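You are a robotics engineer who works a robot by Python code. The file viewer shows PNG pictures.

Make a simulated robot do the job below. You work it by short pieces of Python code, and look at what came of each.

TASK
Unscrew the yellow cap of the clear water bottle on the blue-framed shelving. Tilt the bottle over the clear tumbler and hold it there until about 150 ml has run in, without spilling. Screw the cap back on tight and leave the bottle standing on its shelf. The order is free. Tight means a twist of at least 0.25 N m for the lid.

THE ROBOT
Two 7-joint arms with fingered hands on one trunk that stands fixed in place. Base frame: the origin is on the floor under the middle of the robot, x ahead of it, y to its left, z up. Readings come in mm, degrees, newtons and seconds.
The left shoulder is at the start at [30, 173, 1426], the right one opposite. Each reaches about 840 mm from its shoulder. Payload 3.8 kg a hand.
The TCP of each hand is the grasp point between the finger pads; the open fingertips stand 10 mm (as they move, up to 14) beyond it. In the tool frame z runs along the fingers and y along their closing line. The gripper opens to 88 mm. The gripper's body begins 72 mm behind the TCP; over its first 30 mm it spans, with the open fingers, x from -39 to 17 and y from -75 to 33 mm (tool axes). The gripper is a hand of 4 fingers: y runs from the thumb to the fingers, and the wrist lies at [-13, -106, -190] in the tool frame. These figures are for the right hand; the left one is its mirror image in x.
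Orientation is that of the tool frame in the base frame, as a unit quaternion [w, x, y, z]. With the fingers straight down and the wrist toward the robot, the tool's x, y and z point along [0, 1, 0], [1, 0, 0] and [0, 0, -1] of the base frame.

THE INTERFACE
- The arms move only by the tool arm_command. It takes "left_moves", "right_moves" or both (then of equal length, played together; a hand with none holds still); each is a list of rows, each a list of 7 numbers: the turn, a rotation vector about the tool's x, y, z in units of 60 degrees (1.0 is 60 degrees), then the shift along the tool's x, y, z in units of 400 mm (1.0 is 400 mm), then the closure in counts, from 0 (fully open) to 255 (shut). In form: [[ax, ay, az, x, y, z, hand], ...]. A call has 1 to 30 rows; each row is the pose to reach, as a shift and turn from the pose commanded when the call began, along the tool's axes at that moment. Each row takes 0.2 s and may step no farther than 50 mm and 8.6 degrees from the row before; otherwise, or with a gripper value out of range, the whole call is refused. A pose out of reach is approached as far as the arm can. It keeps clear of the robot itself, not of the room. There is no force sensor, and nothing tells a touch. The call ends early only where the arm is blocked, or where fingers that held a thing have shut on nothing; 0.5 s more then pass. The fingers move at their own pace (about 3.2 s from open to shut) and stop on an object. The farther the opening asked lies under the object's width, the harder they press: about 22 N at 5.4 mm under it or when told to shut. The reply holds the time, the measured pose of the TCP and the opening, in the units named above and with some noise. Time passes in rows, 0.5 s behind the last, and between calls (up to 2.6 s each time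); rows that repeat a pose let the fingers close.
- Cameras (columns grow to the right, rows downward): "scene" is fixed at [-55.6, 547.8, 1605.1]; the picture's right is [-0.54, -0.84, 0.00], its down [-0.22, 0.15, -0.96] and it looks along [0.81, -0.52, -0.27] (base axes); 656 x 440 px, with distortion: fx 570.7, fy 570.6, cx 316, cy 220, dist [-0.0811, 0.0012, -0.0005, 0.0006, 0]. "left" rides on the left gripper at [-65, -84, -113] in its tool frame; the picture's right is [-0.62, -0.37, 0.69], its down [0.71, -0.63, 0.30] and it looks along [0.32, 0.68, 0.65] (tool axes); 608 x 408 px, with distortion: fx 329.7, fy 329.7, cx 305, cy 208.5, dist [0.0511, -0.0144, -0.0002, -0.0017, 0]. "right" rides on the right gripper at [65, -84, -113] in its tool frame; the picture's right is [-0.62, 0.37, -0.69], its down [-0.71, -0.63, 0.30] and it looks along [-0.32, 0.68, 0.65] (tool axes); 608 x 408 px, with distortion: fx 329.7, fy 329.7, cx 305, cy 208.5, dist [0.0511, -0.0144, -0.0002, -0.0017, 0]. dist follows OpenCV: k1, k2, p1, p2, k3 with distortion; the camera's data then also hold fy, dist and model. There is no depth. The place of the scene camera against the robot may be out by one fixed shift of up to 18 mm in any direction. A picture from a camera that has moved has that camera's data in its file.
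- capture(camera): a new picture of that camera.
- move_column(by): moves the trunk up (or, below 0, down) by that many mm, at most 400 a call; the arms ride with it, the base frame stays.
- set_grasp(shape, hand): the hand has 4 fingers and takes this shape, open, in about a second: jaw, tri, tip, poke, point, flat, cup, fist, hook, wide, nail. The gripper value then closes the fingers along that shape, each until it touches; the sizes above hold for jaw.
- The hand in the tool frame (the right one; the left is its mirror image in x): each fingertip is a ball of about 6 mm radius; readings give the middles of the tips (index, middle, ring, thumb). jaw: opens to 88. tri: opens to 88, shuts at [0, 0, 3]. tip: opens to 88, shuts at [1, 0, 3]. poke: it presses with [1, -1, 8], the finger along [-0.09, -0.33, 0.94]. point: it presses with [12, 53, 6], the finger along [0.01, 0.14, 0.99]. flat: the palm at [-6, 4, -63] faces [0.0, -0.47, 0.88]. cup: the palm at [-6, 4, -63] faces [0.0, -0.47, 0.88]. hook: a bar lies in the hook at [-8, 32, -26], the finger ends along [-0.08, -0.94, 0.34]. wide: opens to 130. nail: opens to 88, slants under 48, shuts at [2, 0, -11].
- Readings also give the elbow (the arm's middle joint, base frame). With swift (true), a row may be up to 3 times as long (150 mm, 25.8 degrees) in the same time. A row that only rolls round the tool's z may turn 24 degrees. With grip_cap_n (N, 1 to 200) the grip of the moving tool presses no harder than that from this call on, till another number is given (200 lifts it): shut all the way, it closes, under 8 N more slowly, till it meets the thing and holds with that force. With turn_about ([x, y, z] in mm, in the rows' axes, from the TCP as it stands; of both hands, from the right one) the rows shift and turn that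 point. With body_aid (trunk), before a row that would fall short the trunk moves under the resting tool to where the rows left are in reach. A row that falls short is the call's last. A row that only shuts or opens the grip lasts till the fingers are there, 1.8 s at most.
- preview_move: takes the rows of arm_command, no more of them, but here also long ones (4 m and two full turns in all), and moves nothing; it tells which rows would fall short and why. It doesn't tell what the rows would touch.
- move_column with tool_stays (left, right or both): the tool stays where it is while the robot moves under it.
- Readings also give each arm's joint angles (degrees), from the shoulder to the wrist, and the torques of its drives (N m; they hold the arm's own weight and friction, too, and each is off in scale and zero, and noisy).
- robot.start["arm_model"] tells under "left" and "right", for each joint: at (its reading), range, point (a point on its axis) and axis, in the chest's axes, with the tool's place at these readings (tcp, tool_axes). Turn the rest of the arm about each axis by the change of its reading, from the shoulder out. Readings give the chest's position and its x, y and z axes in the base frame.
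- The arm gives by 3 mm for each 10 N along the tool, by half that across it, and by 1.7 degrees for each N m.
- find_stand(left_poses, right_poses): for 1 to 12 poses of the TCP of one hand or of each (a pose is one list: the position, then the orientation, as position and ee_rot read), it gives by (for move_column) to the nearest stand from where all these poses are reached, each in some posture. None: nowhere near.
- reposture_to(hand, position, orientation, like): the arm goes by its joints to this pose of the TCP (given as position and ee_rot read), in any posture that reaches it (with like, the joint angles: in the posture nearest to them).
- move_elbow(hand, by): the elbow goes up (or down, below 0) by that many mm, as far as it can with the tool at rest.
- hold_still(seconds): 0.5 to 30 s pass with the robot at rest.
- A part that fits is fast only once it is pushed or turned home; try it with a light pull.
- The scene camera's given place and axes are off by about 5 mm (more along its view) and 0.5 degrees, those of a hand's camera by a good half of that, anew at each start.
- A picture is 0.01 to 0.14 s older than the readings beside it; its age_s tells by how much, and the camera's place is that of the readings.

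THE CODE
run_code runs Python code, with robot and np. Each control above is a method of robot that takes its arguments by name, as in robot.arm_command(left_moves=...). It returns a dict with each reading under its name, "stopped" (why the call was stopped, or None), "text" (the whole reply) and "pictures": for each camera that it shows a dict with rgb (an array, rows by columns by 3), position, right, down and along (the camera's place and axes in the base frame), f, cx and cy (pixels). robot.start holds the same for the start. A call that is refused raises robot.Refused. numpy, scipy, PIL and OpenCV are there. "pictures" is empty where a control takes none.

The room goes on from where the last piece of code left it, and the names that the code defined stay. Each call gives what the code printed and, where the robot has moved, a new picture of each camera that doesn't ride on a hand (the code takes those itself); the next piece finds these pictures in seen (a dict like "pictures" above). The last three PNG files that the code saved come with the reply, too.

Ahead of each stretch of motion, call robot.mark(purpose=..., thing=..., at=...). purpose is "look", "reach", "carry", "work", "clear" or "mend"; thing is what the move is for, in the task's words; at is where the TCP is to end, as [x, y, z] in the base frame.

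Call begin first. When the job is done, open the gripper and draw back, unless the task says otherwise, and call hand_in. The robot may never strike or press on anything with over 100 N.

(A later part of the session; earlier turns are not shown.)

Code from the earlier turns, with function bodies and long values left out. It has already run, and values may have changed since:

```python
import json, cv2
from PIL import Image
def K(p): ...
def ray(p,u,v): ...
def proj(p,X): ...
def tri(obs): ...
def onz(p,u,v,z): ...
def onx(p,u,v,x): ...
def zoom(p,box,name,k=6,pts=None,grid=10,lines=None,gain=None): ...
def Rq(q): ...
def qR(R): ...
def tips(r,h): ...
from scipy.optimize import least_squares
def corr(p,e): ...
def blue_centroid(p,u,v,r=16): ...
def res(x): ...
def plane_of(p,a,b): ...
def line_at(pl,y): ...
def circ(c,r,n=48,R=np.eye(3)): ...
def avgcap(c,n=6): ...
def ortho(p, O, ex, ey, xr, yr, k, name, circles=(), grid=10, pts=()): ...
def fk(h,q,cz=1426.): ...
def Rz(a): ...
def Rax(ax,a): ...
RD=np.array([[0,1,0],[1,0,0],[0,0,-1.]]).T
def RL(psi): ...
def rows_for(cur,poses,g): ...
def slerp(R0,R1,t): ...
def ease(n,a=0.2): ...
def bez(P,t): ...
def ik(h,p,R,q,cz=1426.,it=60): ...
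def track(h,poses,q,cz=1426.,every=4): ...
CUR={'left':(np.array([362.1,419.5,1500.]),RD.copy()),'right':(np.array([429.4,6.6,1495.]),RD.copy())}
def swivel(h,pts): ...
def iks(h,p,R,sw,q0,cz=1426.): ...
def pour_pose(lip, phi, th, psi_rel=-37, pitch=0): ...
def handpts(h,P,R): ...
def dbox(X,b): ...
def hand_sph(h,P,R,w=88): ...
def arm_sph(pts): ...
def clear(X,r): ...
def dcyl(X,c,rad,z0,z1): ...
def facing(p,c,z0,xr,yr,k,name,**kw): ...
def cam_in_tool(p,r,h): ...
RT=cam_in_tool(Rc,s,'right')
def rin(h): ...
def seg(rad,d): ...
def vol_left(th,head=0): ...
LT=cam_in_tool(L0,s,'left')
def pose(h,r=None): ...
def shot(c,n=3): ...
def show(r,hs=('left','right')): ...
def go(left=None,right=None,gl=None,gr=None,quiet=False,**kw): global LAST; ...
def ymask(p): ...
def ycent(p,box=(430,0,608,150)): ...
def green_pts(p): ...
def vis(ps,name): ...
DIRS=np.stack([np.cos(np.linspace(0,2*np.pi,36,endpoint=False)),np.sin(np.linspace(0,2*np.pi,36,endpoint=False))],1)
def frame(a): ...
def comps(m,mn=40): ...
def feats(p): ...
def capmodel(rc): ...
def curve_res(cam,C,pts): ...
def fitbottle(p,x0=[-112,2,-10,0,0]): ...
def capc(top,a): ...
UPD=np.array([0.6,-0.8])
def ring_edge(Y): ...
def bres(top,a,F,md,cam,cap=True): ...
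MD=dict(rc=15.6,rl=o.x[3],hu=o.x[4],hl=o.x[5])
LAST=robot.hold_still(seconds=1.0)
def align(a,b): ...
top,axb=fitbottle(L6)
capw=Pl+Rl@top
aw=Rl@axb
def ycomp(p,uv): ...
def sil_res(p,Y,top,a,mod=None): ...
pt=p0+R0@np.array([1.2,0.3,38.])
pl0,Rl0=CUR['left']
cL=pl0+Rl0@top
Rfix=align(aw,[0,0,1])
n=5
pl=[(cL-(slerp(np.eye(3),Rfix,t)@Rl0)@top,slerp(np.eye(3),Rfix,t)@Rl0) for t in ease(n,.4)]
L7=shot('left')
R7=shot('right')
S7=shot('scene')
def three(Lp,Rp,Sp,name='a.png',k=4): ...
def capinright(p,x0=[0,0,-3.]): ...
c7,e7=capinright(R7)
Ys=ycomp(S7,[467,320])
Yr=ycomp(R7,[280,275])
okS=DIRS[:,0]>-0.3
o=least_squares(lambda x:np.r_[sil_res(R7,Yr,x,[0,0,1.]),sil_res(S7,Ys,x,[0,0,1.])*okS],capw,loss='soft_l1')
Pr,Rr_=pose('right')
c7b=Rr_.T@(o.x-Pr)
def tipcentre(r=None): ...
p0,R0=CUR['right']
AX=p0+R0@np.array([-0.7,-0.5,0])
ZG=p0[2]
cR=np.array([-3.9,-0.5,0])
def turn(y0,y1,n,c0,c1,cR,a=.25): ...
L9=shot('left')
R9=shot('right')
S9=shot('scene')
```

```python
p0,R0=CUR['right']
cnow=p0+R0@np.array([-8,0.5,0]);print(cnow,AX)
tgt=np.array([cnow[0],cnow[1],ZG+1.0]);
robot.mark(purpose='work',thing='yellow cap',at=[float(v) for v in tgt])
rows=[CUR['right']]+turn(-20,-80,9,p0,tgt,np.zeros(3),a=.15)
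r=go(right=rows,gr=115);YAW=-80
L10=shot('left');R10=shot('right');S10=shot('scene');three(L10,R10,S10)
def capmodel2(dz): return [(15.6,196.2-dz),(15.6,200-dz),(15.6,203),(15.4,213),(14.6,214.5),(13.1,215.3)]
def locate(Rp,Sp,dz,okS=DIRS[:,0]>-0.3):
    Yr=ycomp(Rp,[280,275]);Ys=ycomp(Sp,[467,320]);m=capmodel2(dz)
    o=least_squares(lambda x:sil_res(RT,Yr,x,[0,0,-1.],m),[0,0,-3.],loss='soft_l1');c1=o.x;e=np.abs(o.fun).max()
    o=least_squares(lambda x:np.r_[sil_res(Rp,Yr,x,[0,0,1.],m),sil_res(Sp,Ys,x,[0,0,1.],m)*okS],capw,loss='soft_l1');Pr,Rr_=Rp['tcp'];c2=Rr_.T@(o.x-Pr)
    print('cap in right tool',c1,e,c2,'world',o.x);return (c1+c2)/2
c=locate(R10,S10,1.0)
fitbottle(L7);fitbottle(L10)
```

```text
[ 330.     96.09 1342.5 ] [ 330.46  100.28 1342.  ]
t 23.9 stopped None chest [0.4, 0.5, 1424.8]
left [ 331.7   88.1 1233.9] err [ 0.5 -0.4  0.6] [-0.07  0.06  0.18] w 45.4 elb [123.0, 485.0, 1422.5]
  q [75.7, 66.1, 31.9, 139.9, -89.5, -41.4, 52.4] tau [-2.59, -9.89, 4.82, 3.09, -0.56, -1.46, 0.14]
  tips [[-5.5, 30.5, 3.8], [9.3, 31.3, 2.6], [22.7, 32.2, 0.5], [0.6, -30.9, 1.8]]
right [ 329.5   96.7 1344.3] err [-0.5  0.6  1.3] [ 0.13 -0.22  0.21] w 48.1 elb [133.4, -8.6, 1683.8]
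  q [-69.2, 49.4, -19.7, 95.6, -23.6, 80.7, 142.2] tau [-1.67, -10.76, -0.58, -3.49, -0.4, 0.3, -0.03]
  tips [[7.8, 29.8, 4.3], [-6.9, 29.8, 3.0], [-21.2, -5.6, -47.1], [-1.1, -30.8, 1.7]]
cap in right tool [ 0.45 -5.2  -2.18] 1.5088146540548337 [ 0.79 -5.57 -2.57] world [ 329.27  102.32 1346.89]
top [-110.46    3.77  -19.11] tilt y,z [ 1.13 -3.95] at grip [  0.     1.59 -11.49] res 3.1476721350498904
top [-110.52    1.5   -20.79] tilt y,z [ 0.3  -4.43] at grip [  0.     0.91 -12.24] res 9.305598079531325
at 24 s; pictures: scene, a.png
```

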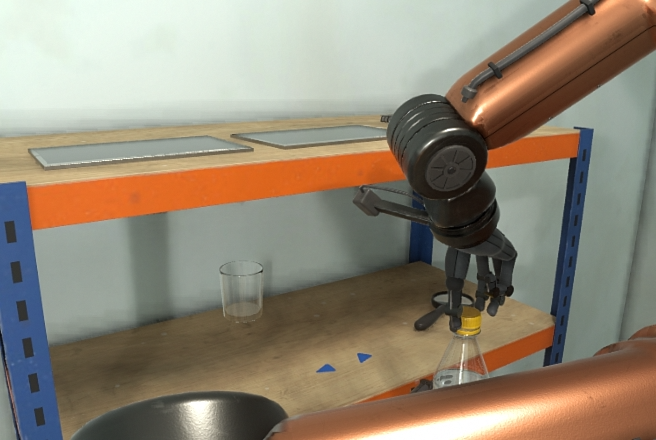

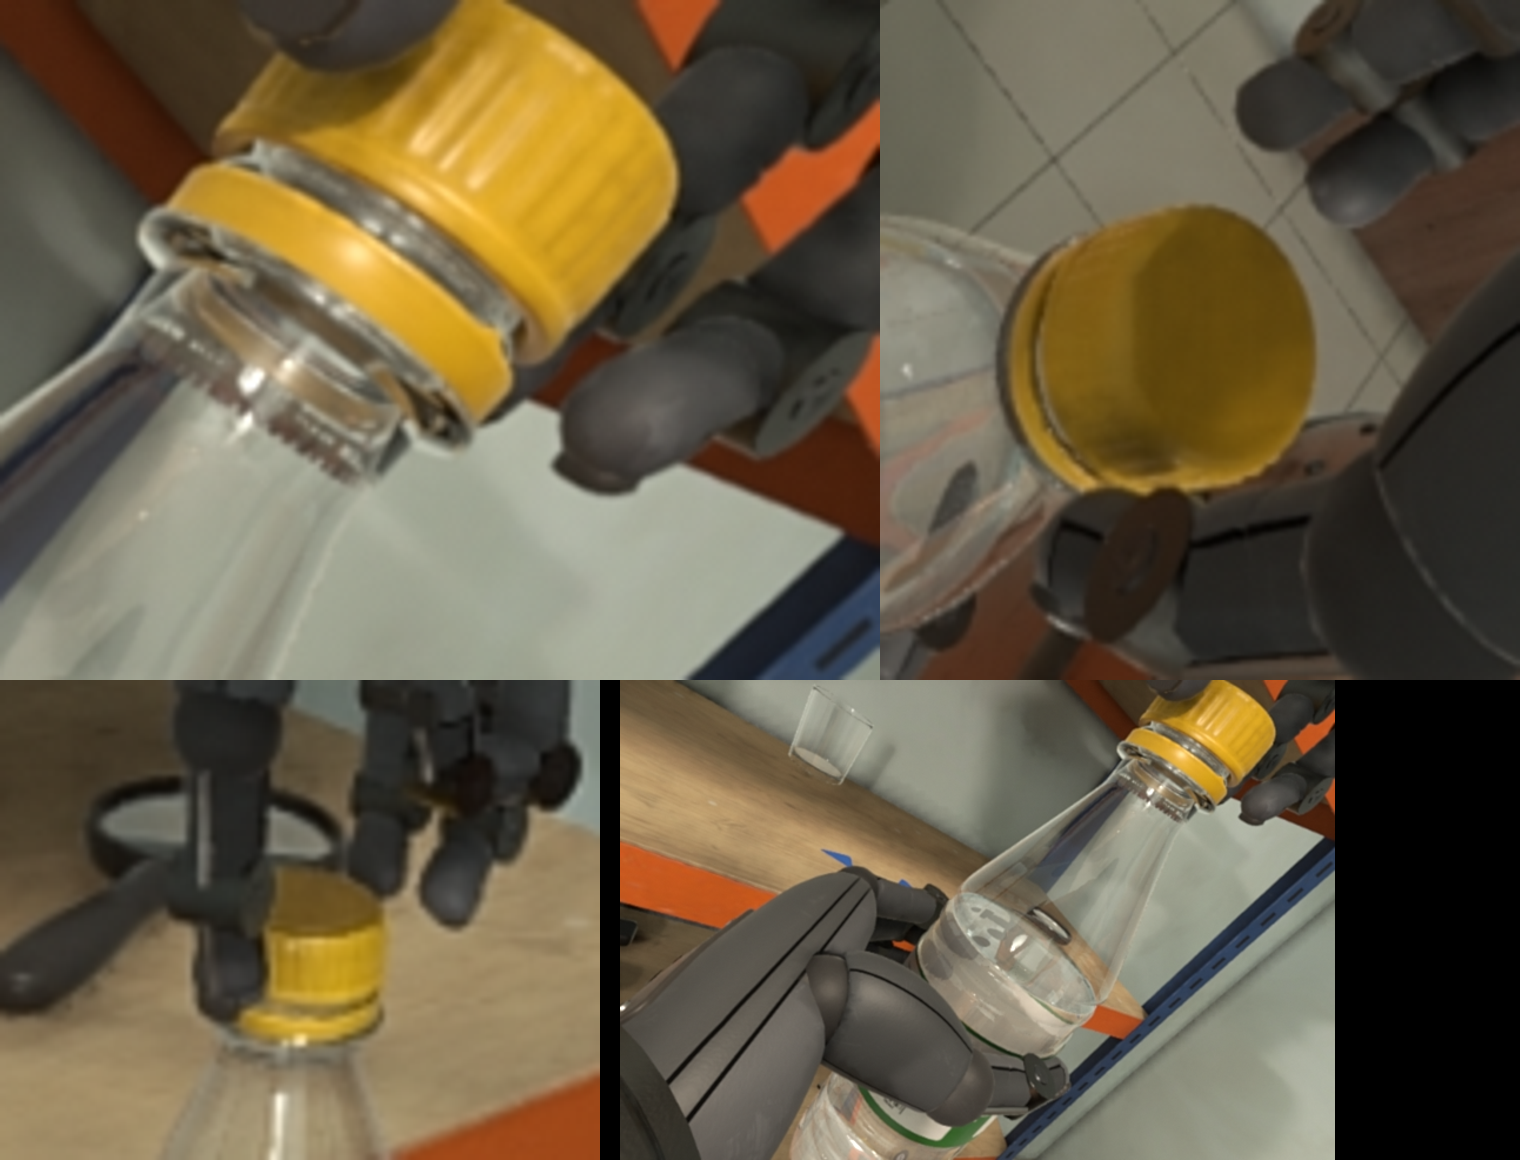

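```python
p0,R0=CUR['right'];pt=p0+R0@np.array([0.2,-5.3,0.8])
r=go(right=[(p0+(pt-p0)*.6,R0),(pt,R0),(pt,R0)],gr=[120,135,179]);print(tipcentre())
L11=shot('left');R11=shot('right');S11=shot('scene');three(L11,R11,S11)
```

```text
t 25.7 stopped None chest [0.2, 0.4, 1424.8]
left [ 331.6   88.  1234. ] err [ 0.4 -0.5  0.7] [-0.07  0.18  0.07] w 45.4 elb [123.0, 485.0, 1422.5]
  q [75.7, 66.0, 31.9, 140.0, -89.3, -41.4, 52.2] tau [-2.54, -9.22, 4.63, 3.17, -0.48, -1.48, 0.09]
  tips [[-5.5, 30.5, 3.8], [9.3, 31.3, 2.6], [22.7, 32.2, 0.5], [0.6, -30.9, 1.8]]
right [ 328.1  100.1 1342.5] err [-1.2 -1.2  0.3] [ 0.13 -0.22  0.21] w 25.7 elb [137.5, -1.0, 1680.0]
  q [-69.2, 50.2, -19.5, 94.5, -23.2, 81.2, 142.2] tau [-1.93, -11.17, -0.43, -3.62, -0.49, 0.4, -0.1]
  tips [[8.2, 18.9, 3.5], [-7.4, 18.1, 1.5], [-21.7, -6.8, -50.2], [0.6, -17.9, 2.4]]
(array([1.29, 1.14]), np.float64(19.05475566752035))
at 26 s; pictures: scene, a.png
```

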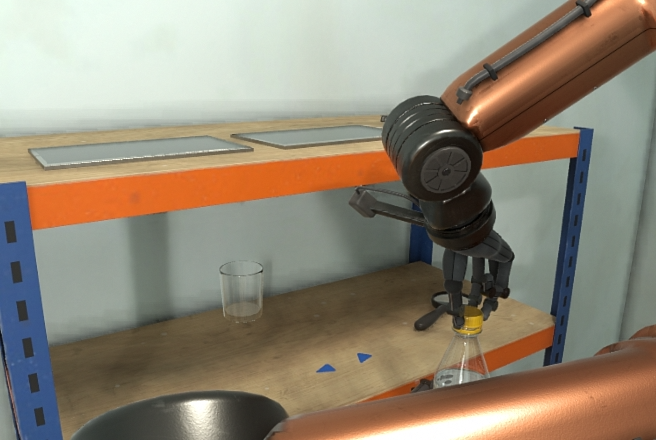

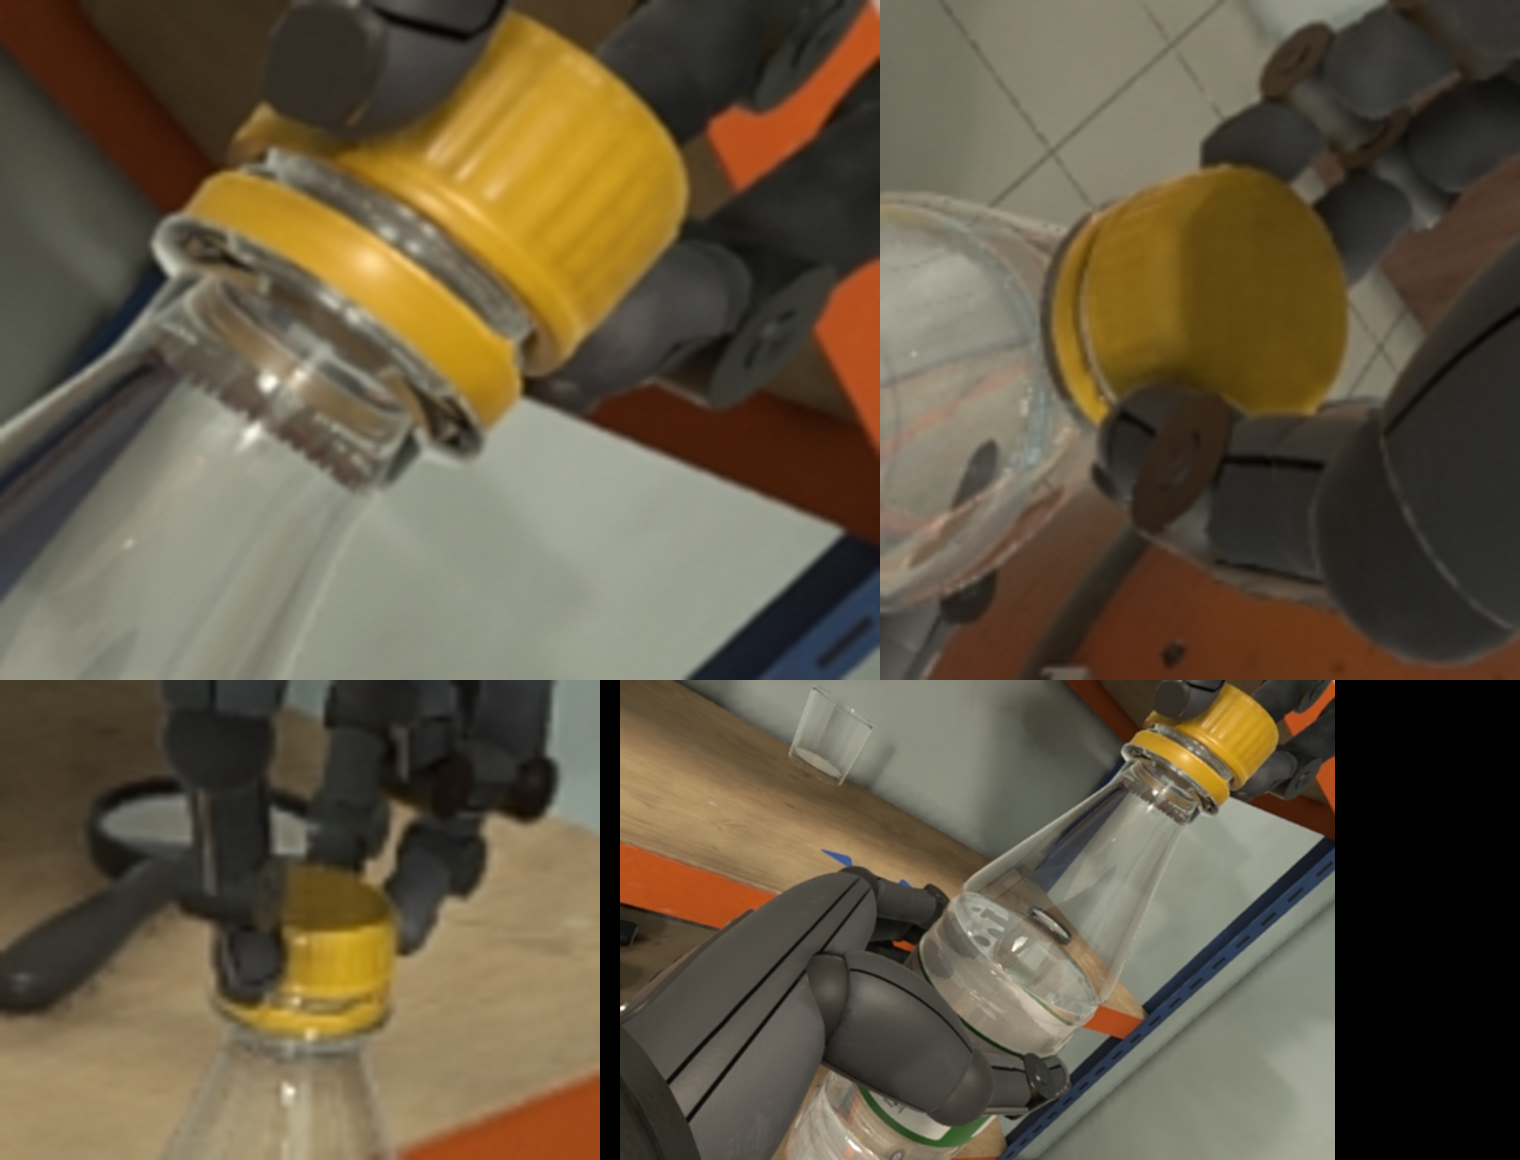

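```python
def sample(p,cam,X):
    sh=X.shape[:-1];X=X.reshape(-1,3)-cam['position'];C=np.stack([X@cam['right'],X@cam['down'],X@cam['along']],-1)
    x=C[:,0]/C[:,2];y=C[:,1]/C[:,2];r2=x*x+y*y;k1,k2,p1,p2,_=cam['dist'];g=1+k1*r2+k2*r2*r2
    u=cam['f']*(x*g+2*p1*x*y+p2*(r2+2*x*x))+cam['cx'];v=cam['fy']*(y*g+p1*(r2+2*y*y)+2*p2*x*y)+cam['cy']
    return cv2.remap(p['rgb'],u.reshape(sh).astype(np.float32),v.reshape(sh).astype(np.float32),cv2.INTER_CUBIC)
def ringpix(p):
    m=ymask(p).copy();m[160:]=0;m[:,:400]=0;m=cv2.morphologyEx(m.astype(np.uint8),cv2.MORPH_OPEN,np.ones((2,2),np.uint8))
    return np.vstack(comps(m,300))
def fitring(p,x0=[-110.5,3,-19.5,1,-4],quiet=False):
    # bottle pose from the yellow ring (its lower edge and its ends) and the label's lines; 'top' is the shut cap's top
    Y,up,lo=feats(p);E=ring_edge(Y)
    def f(x):
        a=np.array([-1,x[3]/57.3,x[4]/57.3]);Rb=frame(a);a=Rb[:,2];at=lambda h:x[:3]+(h-215.3)*a
        C=circ(at(196.2),15.3,360,Rb);near=((C-at(196.2))@(LT['position']-at(196.2)))>0
        i0=np.nonzero(near&~np.roll(near,1))[0][0];C=np.roll(C,-i0,0)[:near.sum()]
        uv=proj(LT,np.vstack([circ(at(h),r_,72,Rb) for r_,h in [(15.3,196.2),(15.6,197),(15.6,200)]]))
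        sel=(DIRS@UPD<-0.2)&(DIRS@UPD>-0.75)
        r1=((uv@DIRS.T).max(0)-(Y@DIRS.T).max(0)-.2)[sel]
        return np.concatenate([r1,curve_res(LT,C,E)*.6,curve_res(LT,circ(at(MD['hu']),MD['rl'],360,Rb),up)*.5,curve_res(LT,circ(at(MD['hl']),MD['rl'],360,Rb),lo)*.3])
    o=least_squares(f,x0,loss='soft_l1');a=np.array([-1,o.x[3]/57.3,o.x[4]/57.3]);a/=np.linalg.norm(a)
    if not quiet: print('top',o.x[:3],'tilt',o.x[3:],'grip',o.x[:3]-a*o.x[0]/a[0],'res',np.abs(o.fun).max().round(1))
    return o.x[:3],a
def unwrap(p,top,a,rad=15.6,hr=(192,222),k=10,span=80):
    v=LT['position']-top;v-=a*(v@a);v/=np.linalg.norm(v);w=np.cross(a,v)
    t=np.radians(np.arange(-span,span,57.3/rad/k));h=np.arange(hr[1],hr[0],-1/k);Tt,H=np.meshgrid(t,h)
    X=top+(H[...,None]-215.3)*a+rad*(np.cos(Tt)[...,None]*v+np.sin(Tt)[...,None]*w)
    return sample(p,LT,X),h
def gap(p):
    t_,a_=fitring(p);im,h=unwrap(p,t_,a_);W=im.shape[1];out=[]
    for c in (W//2-90,W//2-30,W//2+30,W//2+90):
        col=im[:,c-25:c+25].astype(float).mean(1);sat=(col[:,0]-col[:,2])/(col[:,0]+1)
        b=sat>0.52;e=h[1:][b[1:]!=b[:-1]];out.append(e[::-1].round(1))
    print(out);return im
p0,R0=CUR['right'];cR=np.array([0.3,0.8,0]);AX=p0+R0@cR
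r=go(right=turn(-80,40,18,AX,AX+[0,0,1.3],cR,a=.17));YAW=40;print(tipcentre())
L12=shot('left');R12=shot('right');S12=shot('scene');three(L12,R12,S12)
Image.fromarray(np.hstack([gap(p) for p in (L7,L10,L12)])).save('b.png')
```

```text
t 29.8 stopped None chest [0.2, 0.3, 1424.8]
left [ 331.4   87.9 1234.1] err [ 0.2 -0.6  0.8] [-0.06 -0.28  0.29] w 45.5 elb [125.2, 483.3, 1418.7]
  q [75.8, 66.2, 31.9, 139.9, -89.6, -41.6, 52.0] tau [-2.37, -10.04, 4.79, 2.48, -0.14, -1.34, 0.24]
  tips [[-5.5, 30.5, 3.8], [9.3, 31.3, 2.6], [22.9, 33.4, -0.3], [0.6, -30.9, 1.8]]
right [ 329.    99.4 1343.2] err [-0.3 -0.5 -0.3] [ 0.01 -0.26  0.1 ] w 27.7 elb [120.4, -157.3, 1735.7]
  q [-55.5, 22.1, -12.7, 132.3, -77.5, 10.8, 74.6] tau [-1.91, -6.94, 1.45, -3.01, -0.06, -0.23, -0.04]
  tips [[7.2, 19.4, 3.2], [-7.4, 18.1, 1.5], [-21.0, -6.1, -52.9], [0.5, -18.7, 2.7]]
(array([1.5 , 0.76]), np.float64(19.488730213163517))
top [-110.46    4.05  -19.34] tilt [ 1.26 -4.06] grip [  0.     1.62 -11.52] res 3.9
[array([196. , 200. , 201.5, 214.4]), array([196. , 200.1, 201.5, 214.7]), array([196.1, 200.1, 201.7, 214.8, 218.4, 220.3]), array([196.1, 200.1, 201.6, 214.4])]
top [-110.46    2.42  -20.88] tilt [ 0.76 -4.46] grip [  0.     0.95 -12.28] res 4.1
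[array([195.9, 199.9, 202.2, 208.8]), array([195.9, 200.1, 202.3, 215.4]), array([196.1, 200.1, 202.4, 215.5, 217.4, 220.2]), array([196. , 200.2, 202.4, 215.3, 217.5, 219.3])]
top [-110.4     0.61  -20.62] tilt [-0.12 -4.25] grip [  0.     0.84 -12.44] res 3.8
[array([196. , 200.1, 203.3, 214.5]), array([195.9, 200.2, 203.3, 216.7]), array([196.1, 200.2, 203.4, 215.1, 215.9, 220.9]), array([196. , 200.3, 203.5])]
at 30 s; pictures: scene, a.png, b.png
```

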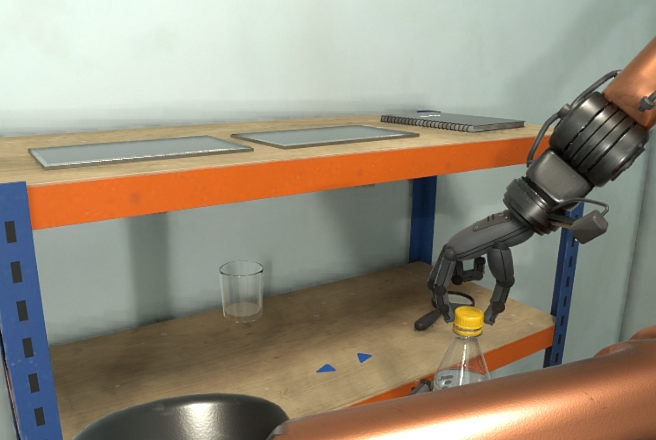

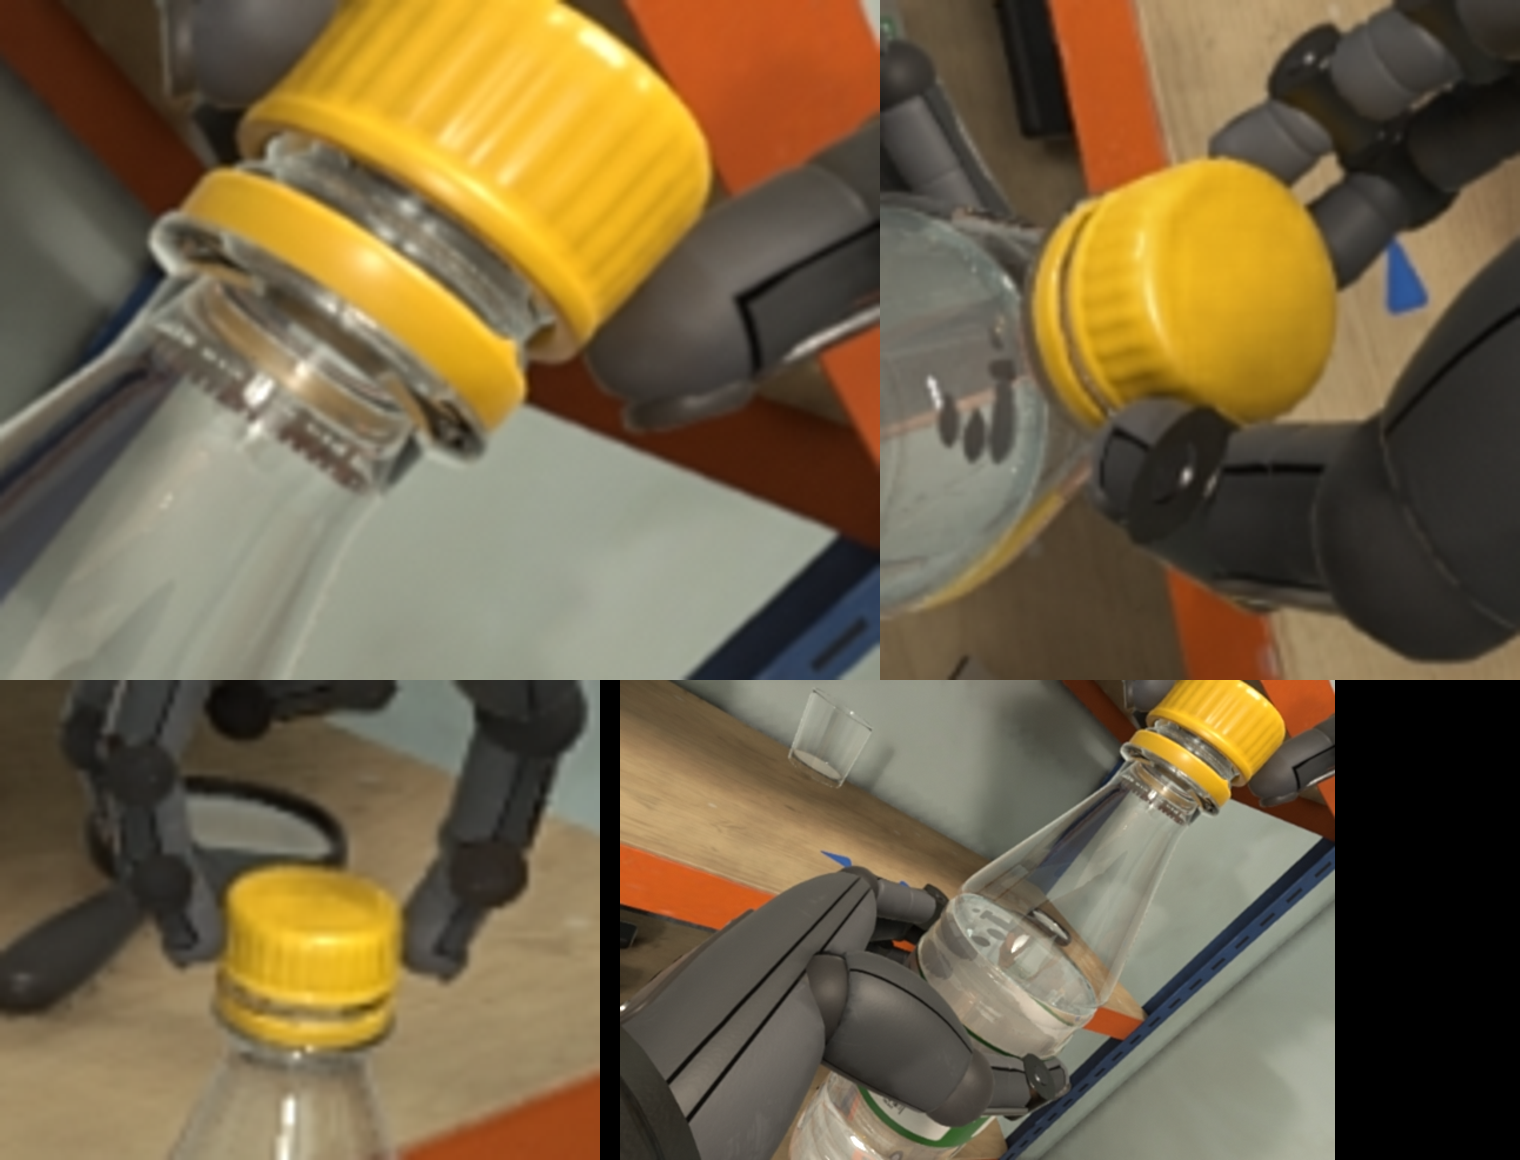

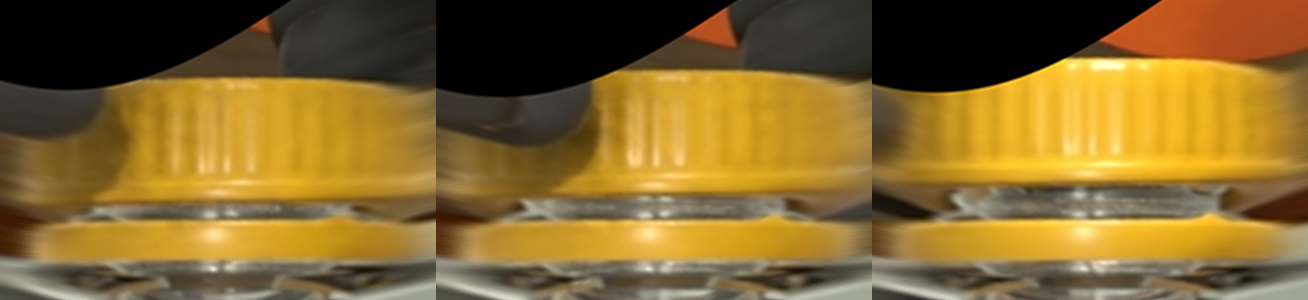

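```python
AX1=AX+[0,0,1.3]
ps=turn(40,190,22,AX1,AX1+[0,0,1.4],cR,a=.17)
track('right',ps,LAST['right_joint angles'],1425,every=2)
print(robot.preview_move(right_moves=rows_for(CUR['right'],ps,179))['text'])
print([clear(*hand_sph('right',p,R,26))['upper'] for p,R in ps])
```

```text
0 [-54.  22. -12. 132. -76.  10.  72.] 0.000 elb [ 126. -158. 1735.] wr [ 258.   21. 1533.]
2 [-41.  21.   0. 131. -65.   9.  50.] 0.000 elb [ 145. -178. 1729.] wr [ 271.   11. 1533.]
4 [ -9.  26.  32. 128. -49.  14.  13.] 0.000 elb [ 192. -227. 1701.] wr [ 298.   -2. 1534.]
6 [ 10.  36.  52. 123. -42.  25. -12.] 0.000 elb [ 238. -264. 1658.] wr [ 328.   -7. 1534.]
8 [ 16.  46.  62. 117. -40.  38. -31.] 0.000 elb [ 274. -280. 1611.] wr [ 358.   -3. 1534.]
10 [ 16.  55.  67. 110. -38.  51. -47.] 0.000 elb [ 301. -275. 1572.] wr [ 387.    9. 1534.]
12 [ 14.  62.  69. 103. -37.  65. -61.] 0.000 elb [ 320. -257. 1545.] wr [ 410.   29. 1534.]
14 [ 10.  67.  70.  95. -36.  77. -74.] 0.000 elb [ 333. -230. 1527.] wr [ 427.   55. 1534.]
16 [  5.  71.  71.  89. -37.  89. -86.] 0.000 elb [ 341. -200. 1516.] wr [ 436.   84. 1534.]
18 [  0.  74.  71.  84. -39.  99. -97.] 0.000 elb [ 344. -170. 1510.] wr [ 436.  114. 1535.]
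20 [  -2.   75.   71.   82.  -40.  105. -104.] 0.000 elb [ 344. -155. 1507.] wr [ 433.  130. 1535.]
21 [  -2.   75.   71.   82.  -40.  105. -105.] 0.000 elb [ 344. -153. 1507.] wr [ 433.  132. 1535.]
every row is in reach
right fingertips at the last pose, as now bent (base frame): [[311.0, 90.0, 1342.0], [311.0, 105.0, 1343.0], [331.0, 122.0, 1398.0], [349.0, 103.0, 1343.0]]
[124, 124, 124, 125, 126, 128, 121, 106, 91, 77, 64, 52, 42, 34, 27, 22, 19, 18, 19, 20, 22, 22]
at 30 s; pictures: scene
```

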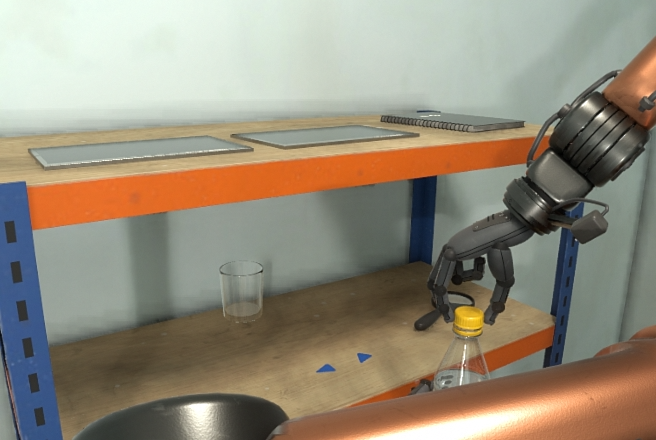

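```python
AX2=AX1+[0,0,2.8]
r=go(right=turn(40,135,15,AX1,AX2,cR,a=.2));YAW=135;print(tipcentre())
L13=shot('left');R13=shot('right');S13=shot('scene');three(L13,R13,S13)
Image.fromarray(np.hstack([gap(p) for p in (L12,L13)])).save('b.png')
```

```text
t 33.3 stopped None chest [0.4, 0.0, 1425.9]
left [ 331.7   87.8 1234.2] err [ 0.5 -0.7  0.9] [-0.18 -0.06  0.18] w 45.3 elb [124.5, 485.0, 1421.9]
  q [75.7, 66.2, 31.9, 139.9, -89.5, -41.5, 52.1] tau [-2.62, -10.23, 4.51, 2.52, -0.31, -1.26, 0.18]
  tips [[-4.0, 31.2, 2.8], [10.2, 30.5, 2.9], [23.0, 31.9, -0.2], [-0.2, -30.7, 1.9]]
right [ 329.7   99.9 1346.3] err [-0.8 -0.4  0. ] [0.17 0.19 0.03] w 25.8 elb [322.3, -251.8, 1543.0]
  q [13.1, 62.5, 69.0, 101.1, -35.6, 67.1, -64.7] tau [-3.76, -11.79, 5.23, -1.59, 0.59, -0.13, 0.04]
  tips [[7.3, 17.4, 3.3], [-7.9, 19.4, 2.6], [-21.0, -4.7, -50.9], [-0.1, -21.6, 3.2]]
(array([-2.84, -0.88]), np.float64(20.901251646751657))
top [-110.4     0.61  -20.62] tilt [-0.12 -4.25] grip [  0.     0.84 -12.44] res 3.8
[array([196. , 200.1, 203.3, 214.5]), array([195.9, 200.2, 203.3, 216.7]), array([196.1, 200.2, 203.4, 215.1, 215.9, 220.9]), array([196. , 200.3, 203.5])]
top [-110.86    4.1   -19.82] tilt [ 1.82 -4.01] grip [  0.     0.58 -12.07] res 4.8
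[array([195.9, 200. , 204.1, 209.6]), array([195.9, 200.1, 204.3, 207.5]), array([196.1, 200. , 204.3, 216.7]), array([196. , 200.1, 204.5, 207. ])]
at 33 s; pictures: scene, a.png, b.png
```

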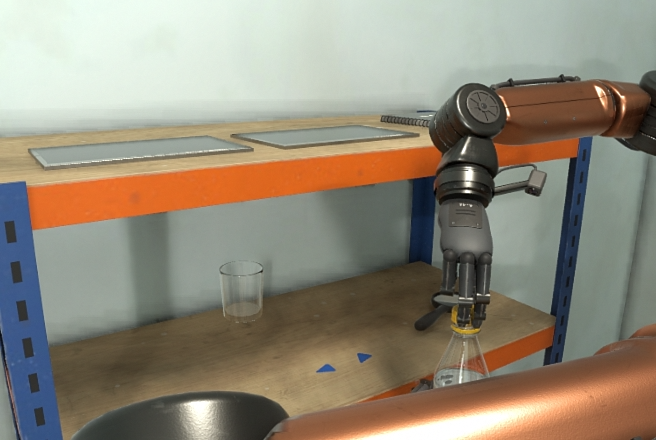

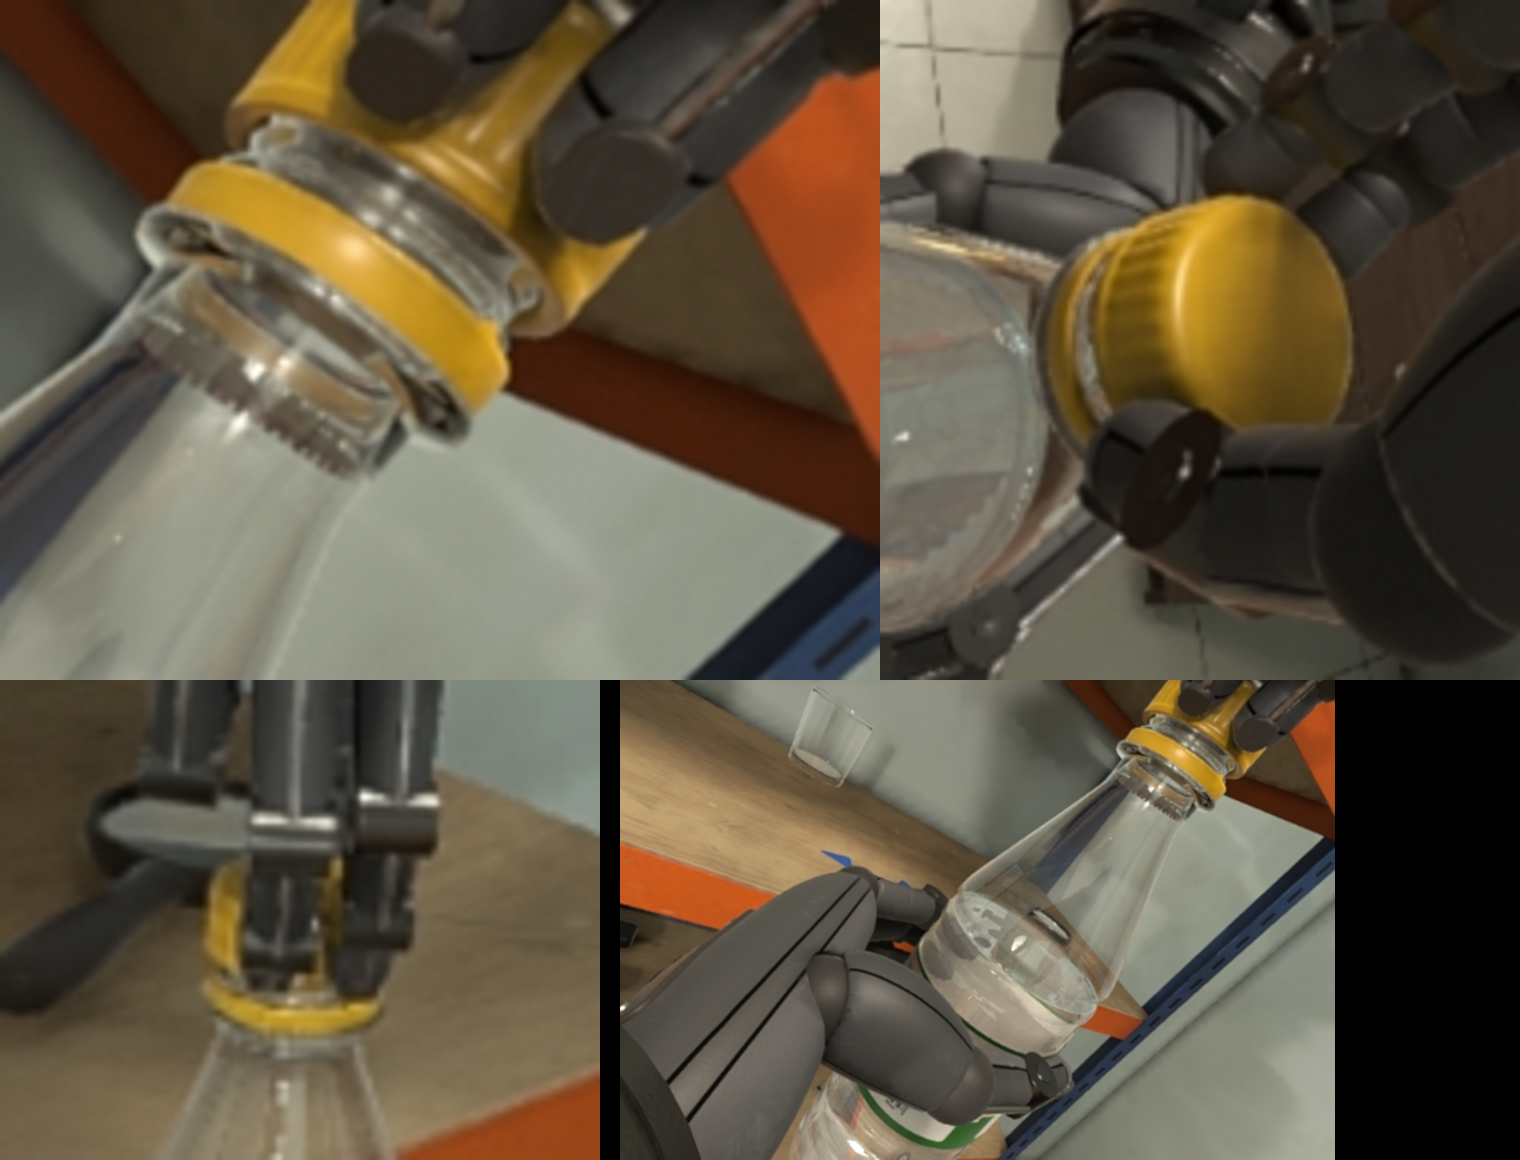

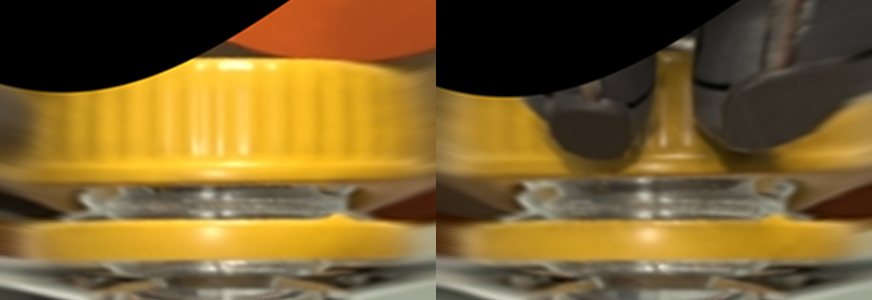

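```python
HL=(CUR['left'][0].copy(),CUR['left'][1].copy())
def lturn(a0,a1,n,c,a=.25,base=None):
    p,R=base or HL;return [(c+Rz(a0+(a1-a0)*t)@(p-c),Rz(a0+(a1-a0)*t)@R) for t in ease(n,a)]
AX3=AX2+[0,0,.8]
cl=HL[0]+HL[1]@np.array([-110.5,2.4,-20.5]);print(cl,AX)
pl=lturn(0,-25,9,cl);pr_=turn(135,190,9,AX2,AX3,cR)
pv=robot.preview_move(left_moves=rows_for(CUR['left'],pl,255),right_moves=rows_for(CUR['right'],pr_,179))['text'];print(pv)
if pv.startswith('every row'):
    r=go(left=pl,right=pr_);YAW=190;print(tipcentre())
    L14=shot('left');R14=shot('right');S14=shot('scene');three(L14,R14,S14)
    Image.fromarray(np.hstack([gap(p) for p in (L13,L14)])).save('b.png')
```

```text
[ 330.04  101.72 1344.94] [ 329.71  100.61 1342.2 ]
every row is in reach
left fingertips at the last pose, as now bent (base frame): [[353.0, 76.0, 1238.0], [354.0, 77.0, 1224.0], [357.0, 80.0, 1211.0], [296.0, 98.0, 1233.0]]
right fingertips at the last pose, as now bent (base frame): [[313.0, 90.0, 1344.0], [310.0, 105.0, 1344.0], [331.0, 122.0, 1398.0], [351.0, 104.0, 1344.0]]
t 35.6 stopped None chest [0.3, -0.1, 1426.4]
left [ 324.8   87.8 1233.4] err [-0.7 -1.5  0.1] [ 0.02 -0.05 -0.05] w 45.3 elb [189.9, 450.0, 1470.0]
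  q [59.4, 58.7, 25.2, 124.9, -123.2, -49.6, 92.1] tau [-3.41, -11.49, 4.83, 1.48, 0.29, -1.74, 0.08]
  tips [[-4.0, 31.2, 2.8], [9.2, 31.1, 3.0], [23.8, 32.2, 0.0], [1.4, -31.2, 1.8]]
right [ 329.2  100.1 1346.3] err [-1.2 -0.9 -0.8] [-0.09  0.07  0.3 ] w 26.2 elb [340.6, -153.5, 1516.1]
  q [-2.8, 74.0, 69.1, 81.8, -38.8, 104.3, -105.7] tau [-3.76, -13.03, 4.66, -1.32, 0.35, 0.23, -0.05]
  tips [[7.3, 17.4, 3.3], [-8.4, 20.5, 2.2], [-21.1, -4.8, -49.0], [-0.1, -21.6, 3.2]]
(array([-4.41, -0.58]), np.float64(21.45577810268763))
top [-110.86    4.1   -19.82] tilt [ 1.82 -4.01] grip [  0.     0.58 -12.07] res 4.8
[array([195.9, 200. , 204.1, 209.6]), array([195.9, 200.1, 204.3, 207.5]), array([196.1, 200. , 204.3, 216.7]), array([196. , 200.1, 204.5, 207. ])]
top [-109.98    2.34  -20.89] tilt [ 0.65 -4.44] grip [  0.     1.1  -12.36] res 5.7
[array([196. , 200. , 204.9, 214.4]), array([196. , 200.2, 205. , 217.1]), array([196.1, 199.7, 205.1, 217.4]), array([196.1, 200.2, 205.1, 217.3])]
at 36 s; pictures: scene, a.png, b.png
```

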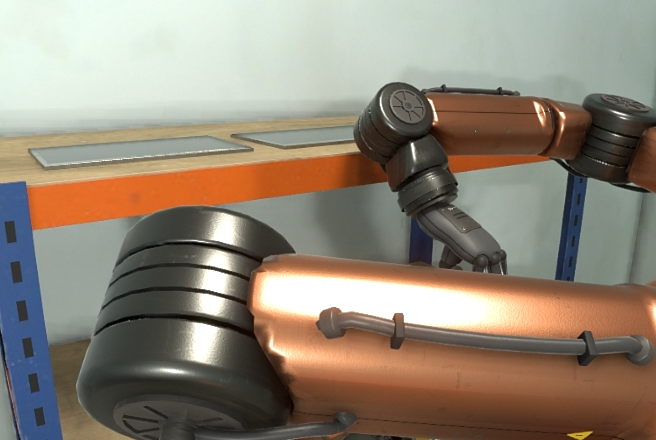

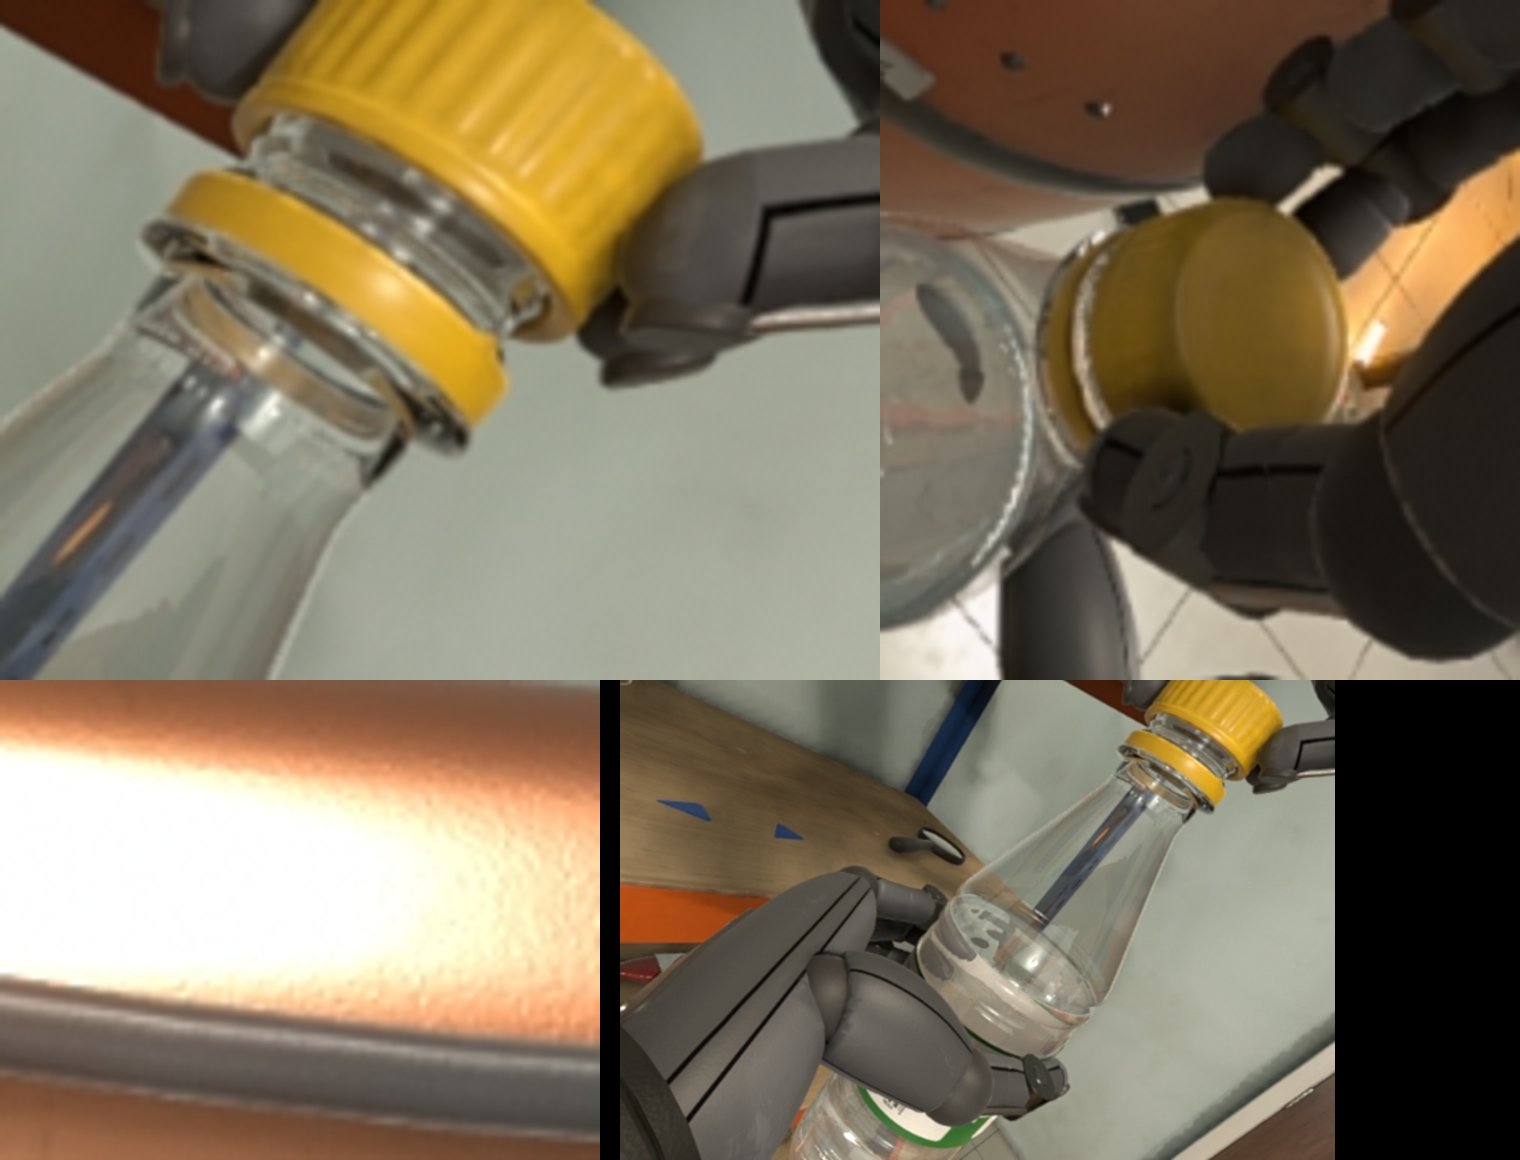

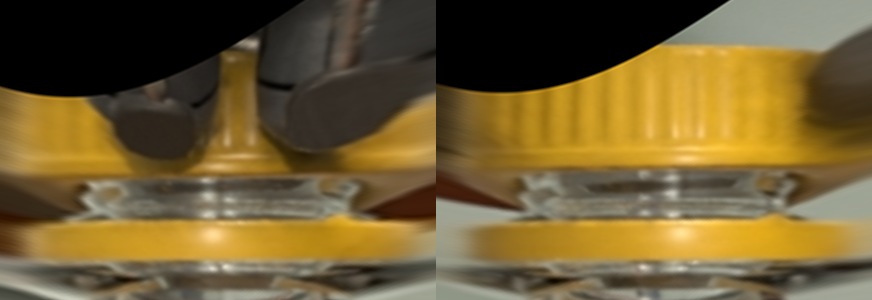

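```python
p0,R0=CUR['right']
r=go(right=[(p0+[0,0,2.5],R0)]);print(tipcentre())
L15=shot('left');R15=shot('right');S15=shot('scene');three(L15,R15,S15)
Image.fromarray(np.hstack([gap(p) for p in (L14,L15)])).save('b.png')
```

```text
t 36.1 stopped None chest [0.4, 0.1, 1426.4]
left [ 324.8   87.9 1233.6] err [-0.7 -1.4  0.3] [ 0.03  0.06 -0.02] w 45.3 elb [191.5, 452.5, 1470.7]
  q [59.5, 58.7, 25.2, 124.9, -123.2, -49.5, 92.1] tau [-3.52, -11.56, 4.78, 1.29, 0.13, -1.81, 0.09]
  tips [[-4.0, 31.2, 2.8], [9.2, 31.1, 3.0], [23.8, 32.2, 0.0], [1.4, -31.2, 1.8]]
right [ 330.4  100.7 1348.6] err [-0.  -0.3 -1. ] [-0.09  0.07  0.14] w 25.5 elb [339.7, -153.7, 1518.3]
  q [-3.0, 73.8, 69.2, 81.3, -38.6, 104.7, -105.7] tau [-3.98, -13.15, 4.78, -1.61, 0.47, 0.16, -0.05]
  tips [[7.3, 18.0, 4.5], [-7.9, 20.3, 4.2], [-21.0, -5.5, -48.0], [-0.1, -21.6, 3.2]]
(array([-3.28, -0.52]), np.float64(21.32264916877343))
top [-109.98    2.34  -20.89] tilt [ 0.65 -4.44] grip [  0.     1.1  -12.36] res 5.7
[array([196. , 200. , 204.9, 214.4]), array([196. , 200.2, 205. , 217.1]), array([196.1, 199.7, 205.1, 217.4]), array([196.1, 200.2, 205.1, 217.3])]
top [-109.86    2.18  -21.47] tilt [ 0.55 -4.65] grip [  0.     1.12 -12.54] res 4.6
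[array([196. , 200. , 207.1, 214.2]), array([196. , 200.2, 206.8, 216.9]), array([196.1, 199.7, 207. , 219.2]), array([196.1, 200.2, 206.8, 219. ])]
at 36 s; pictures: scene, a.png, b.png
```

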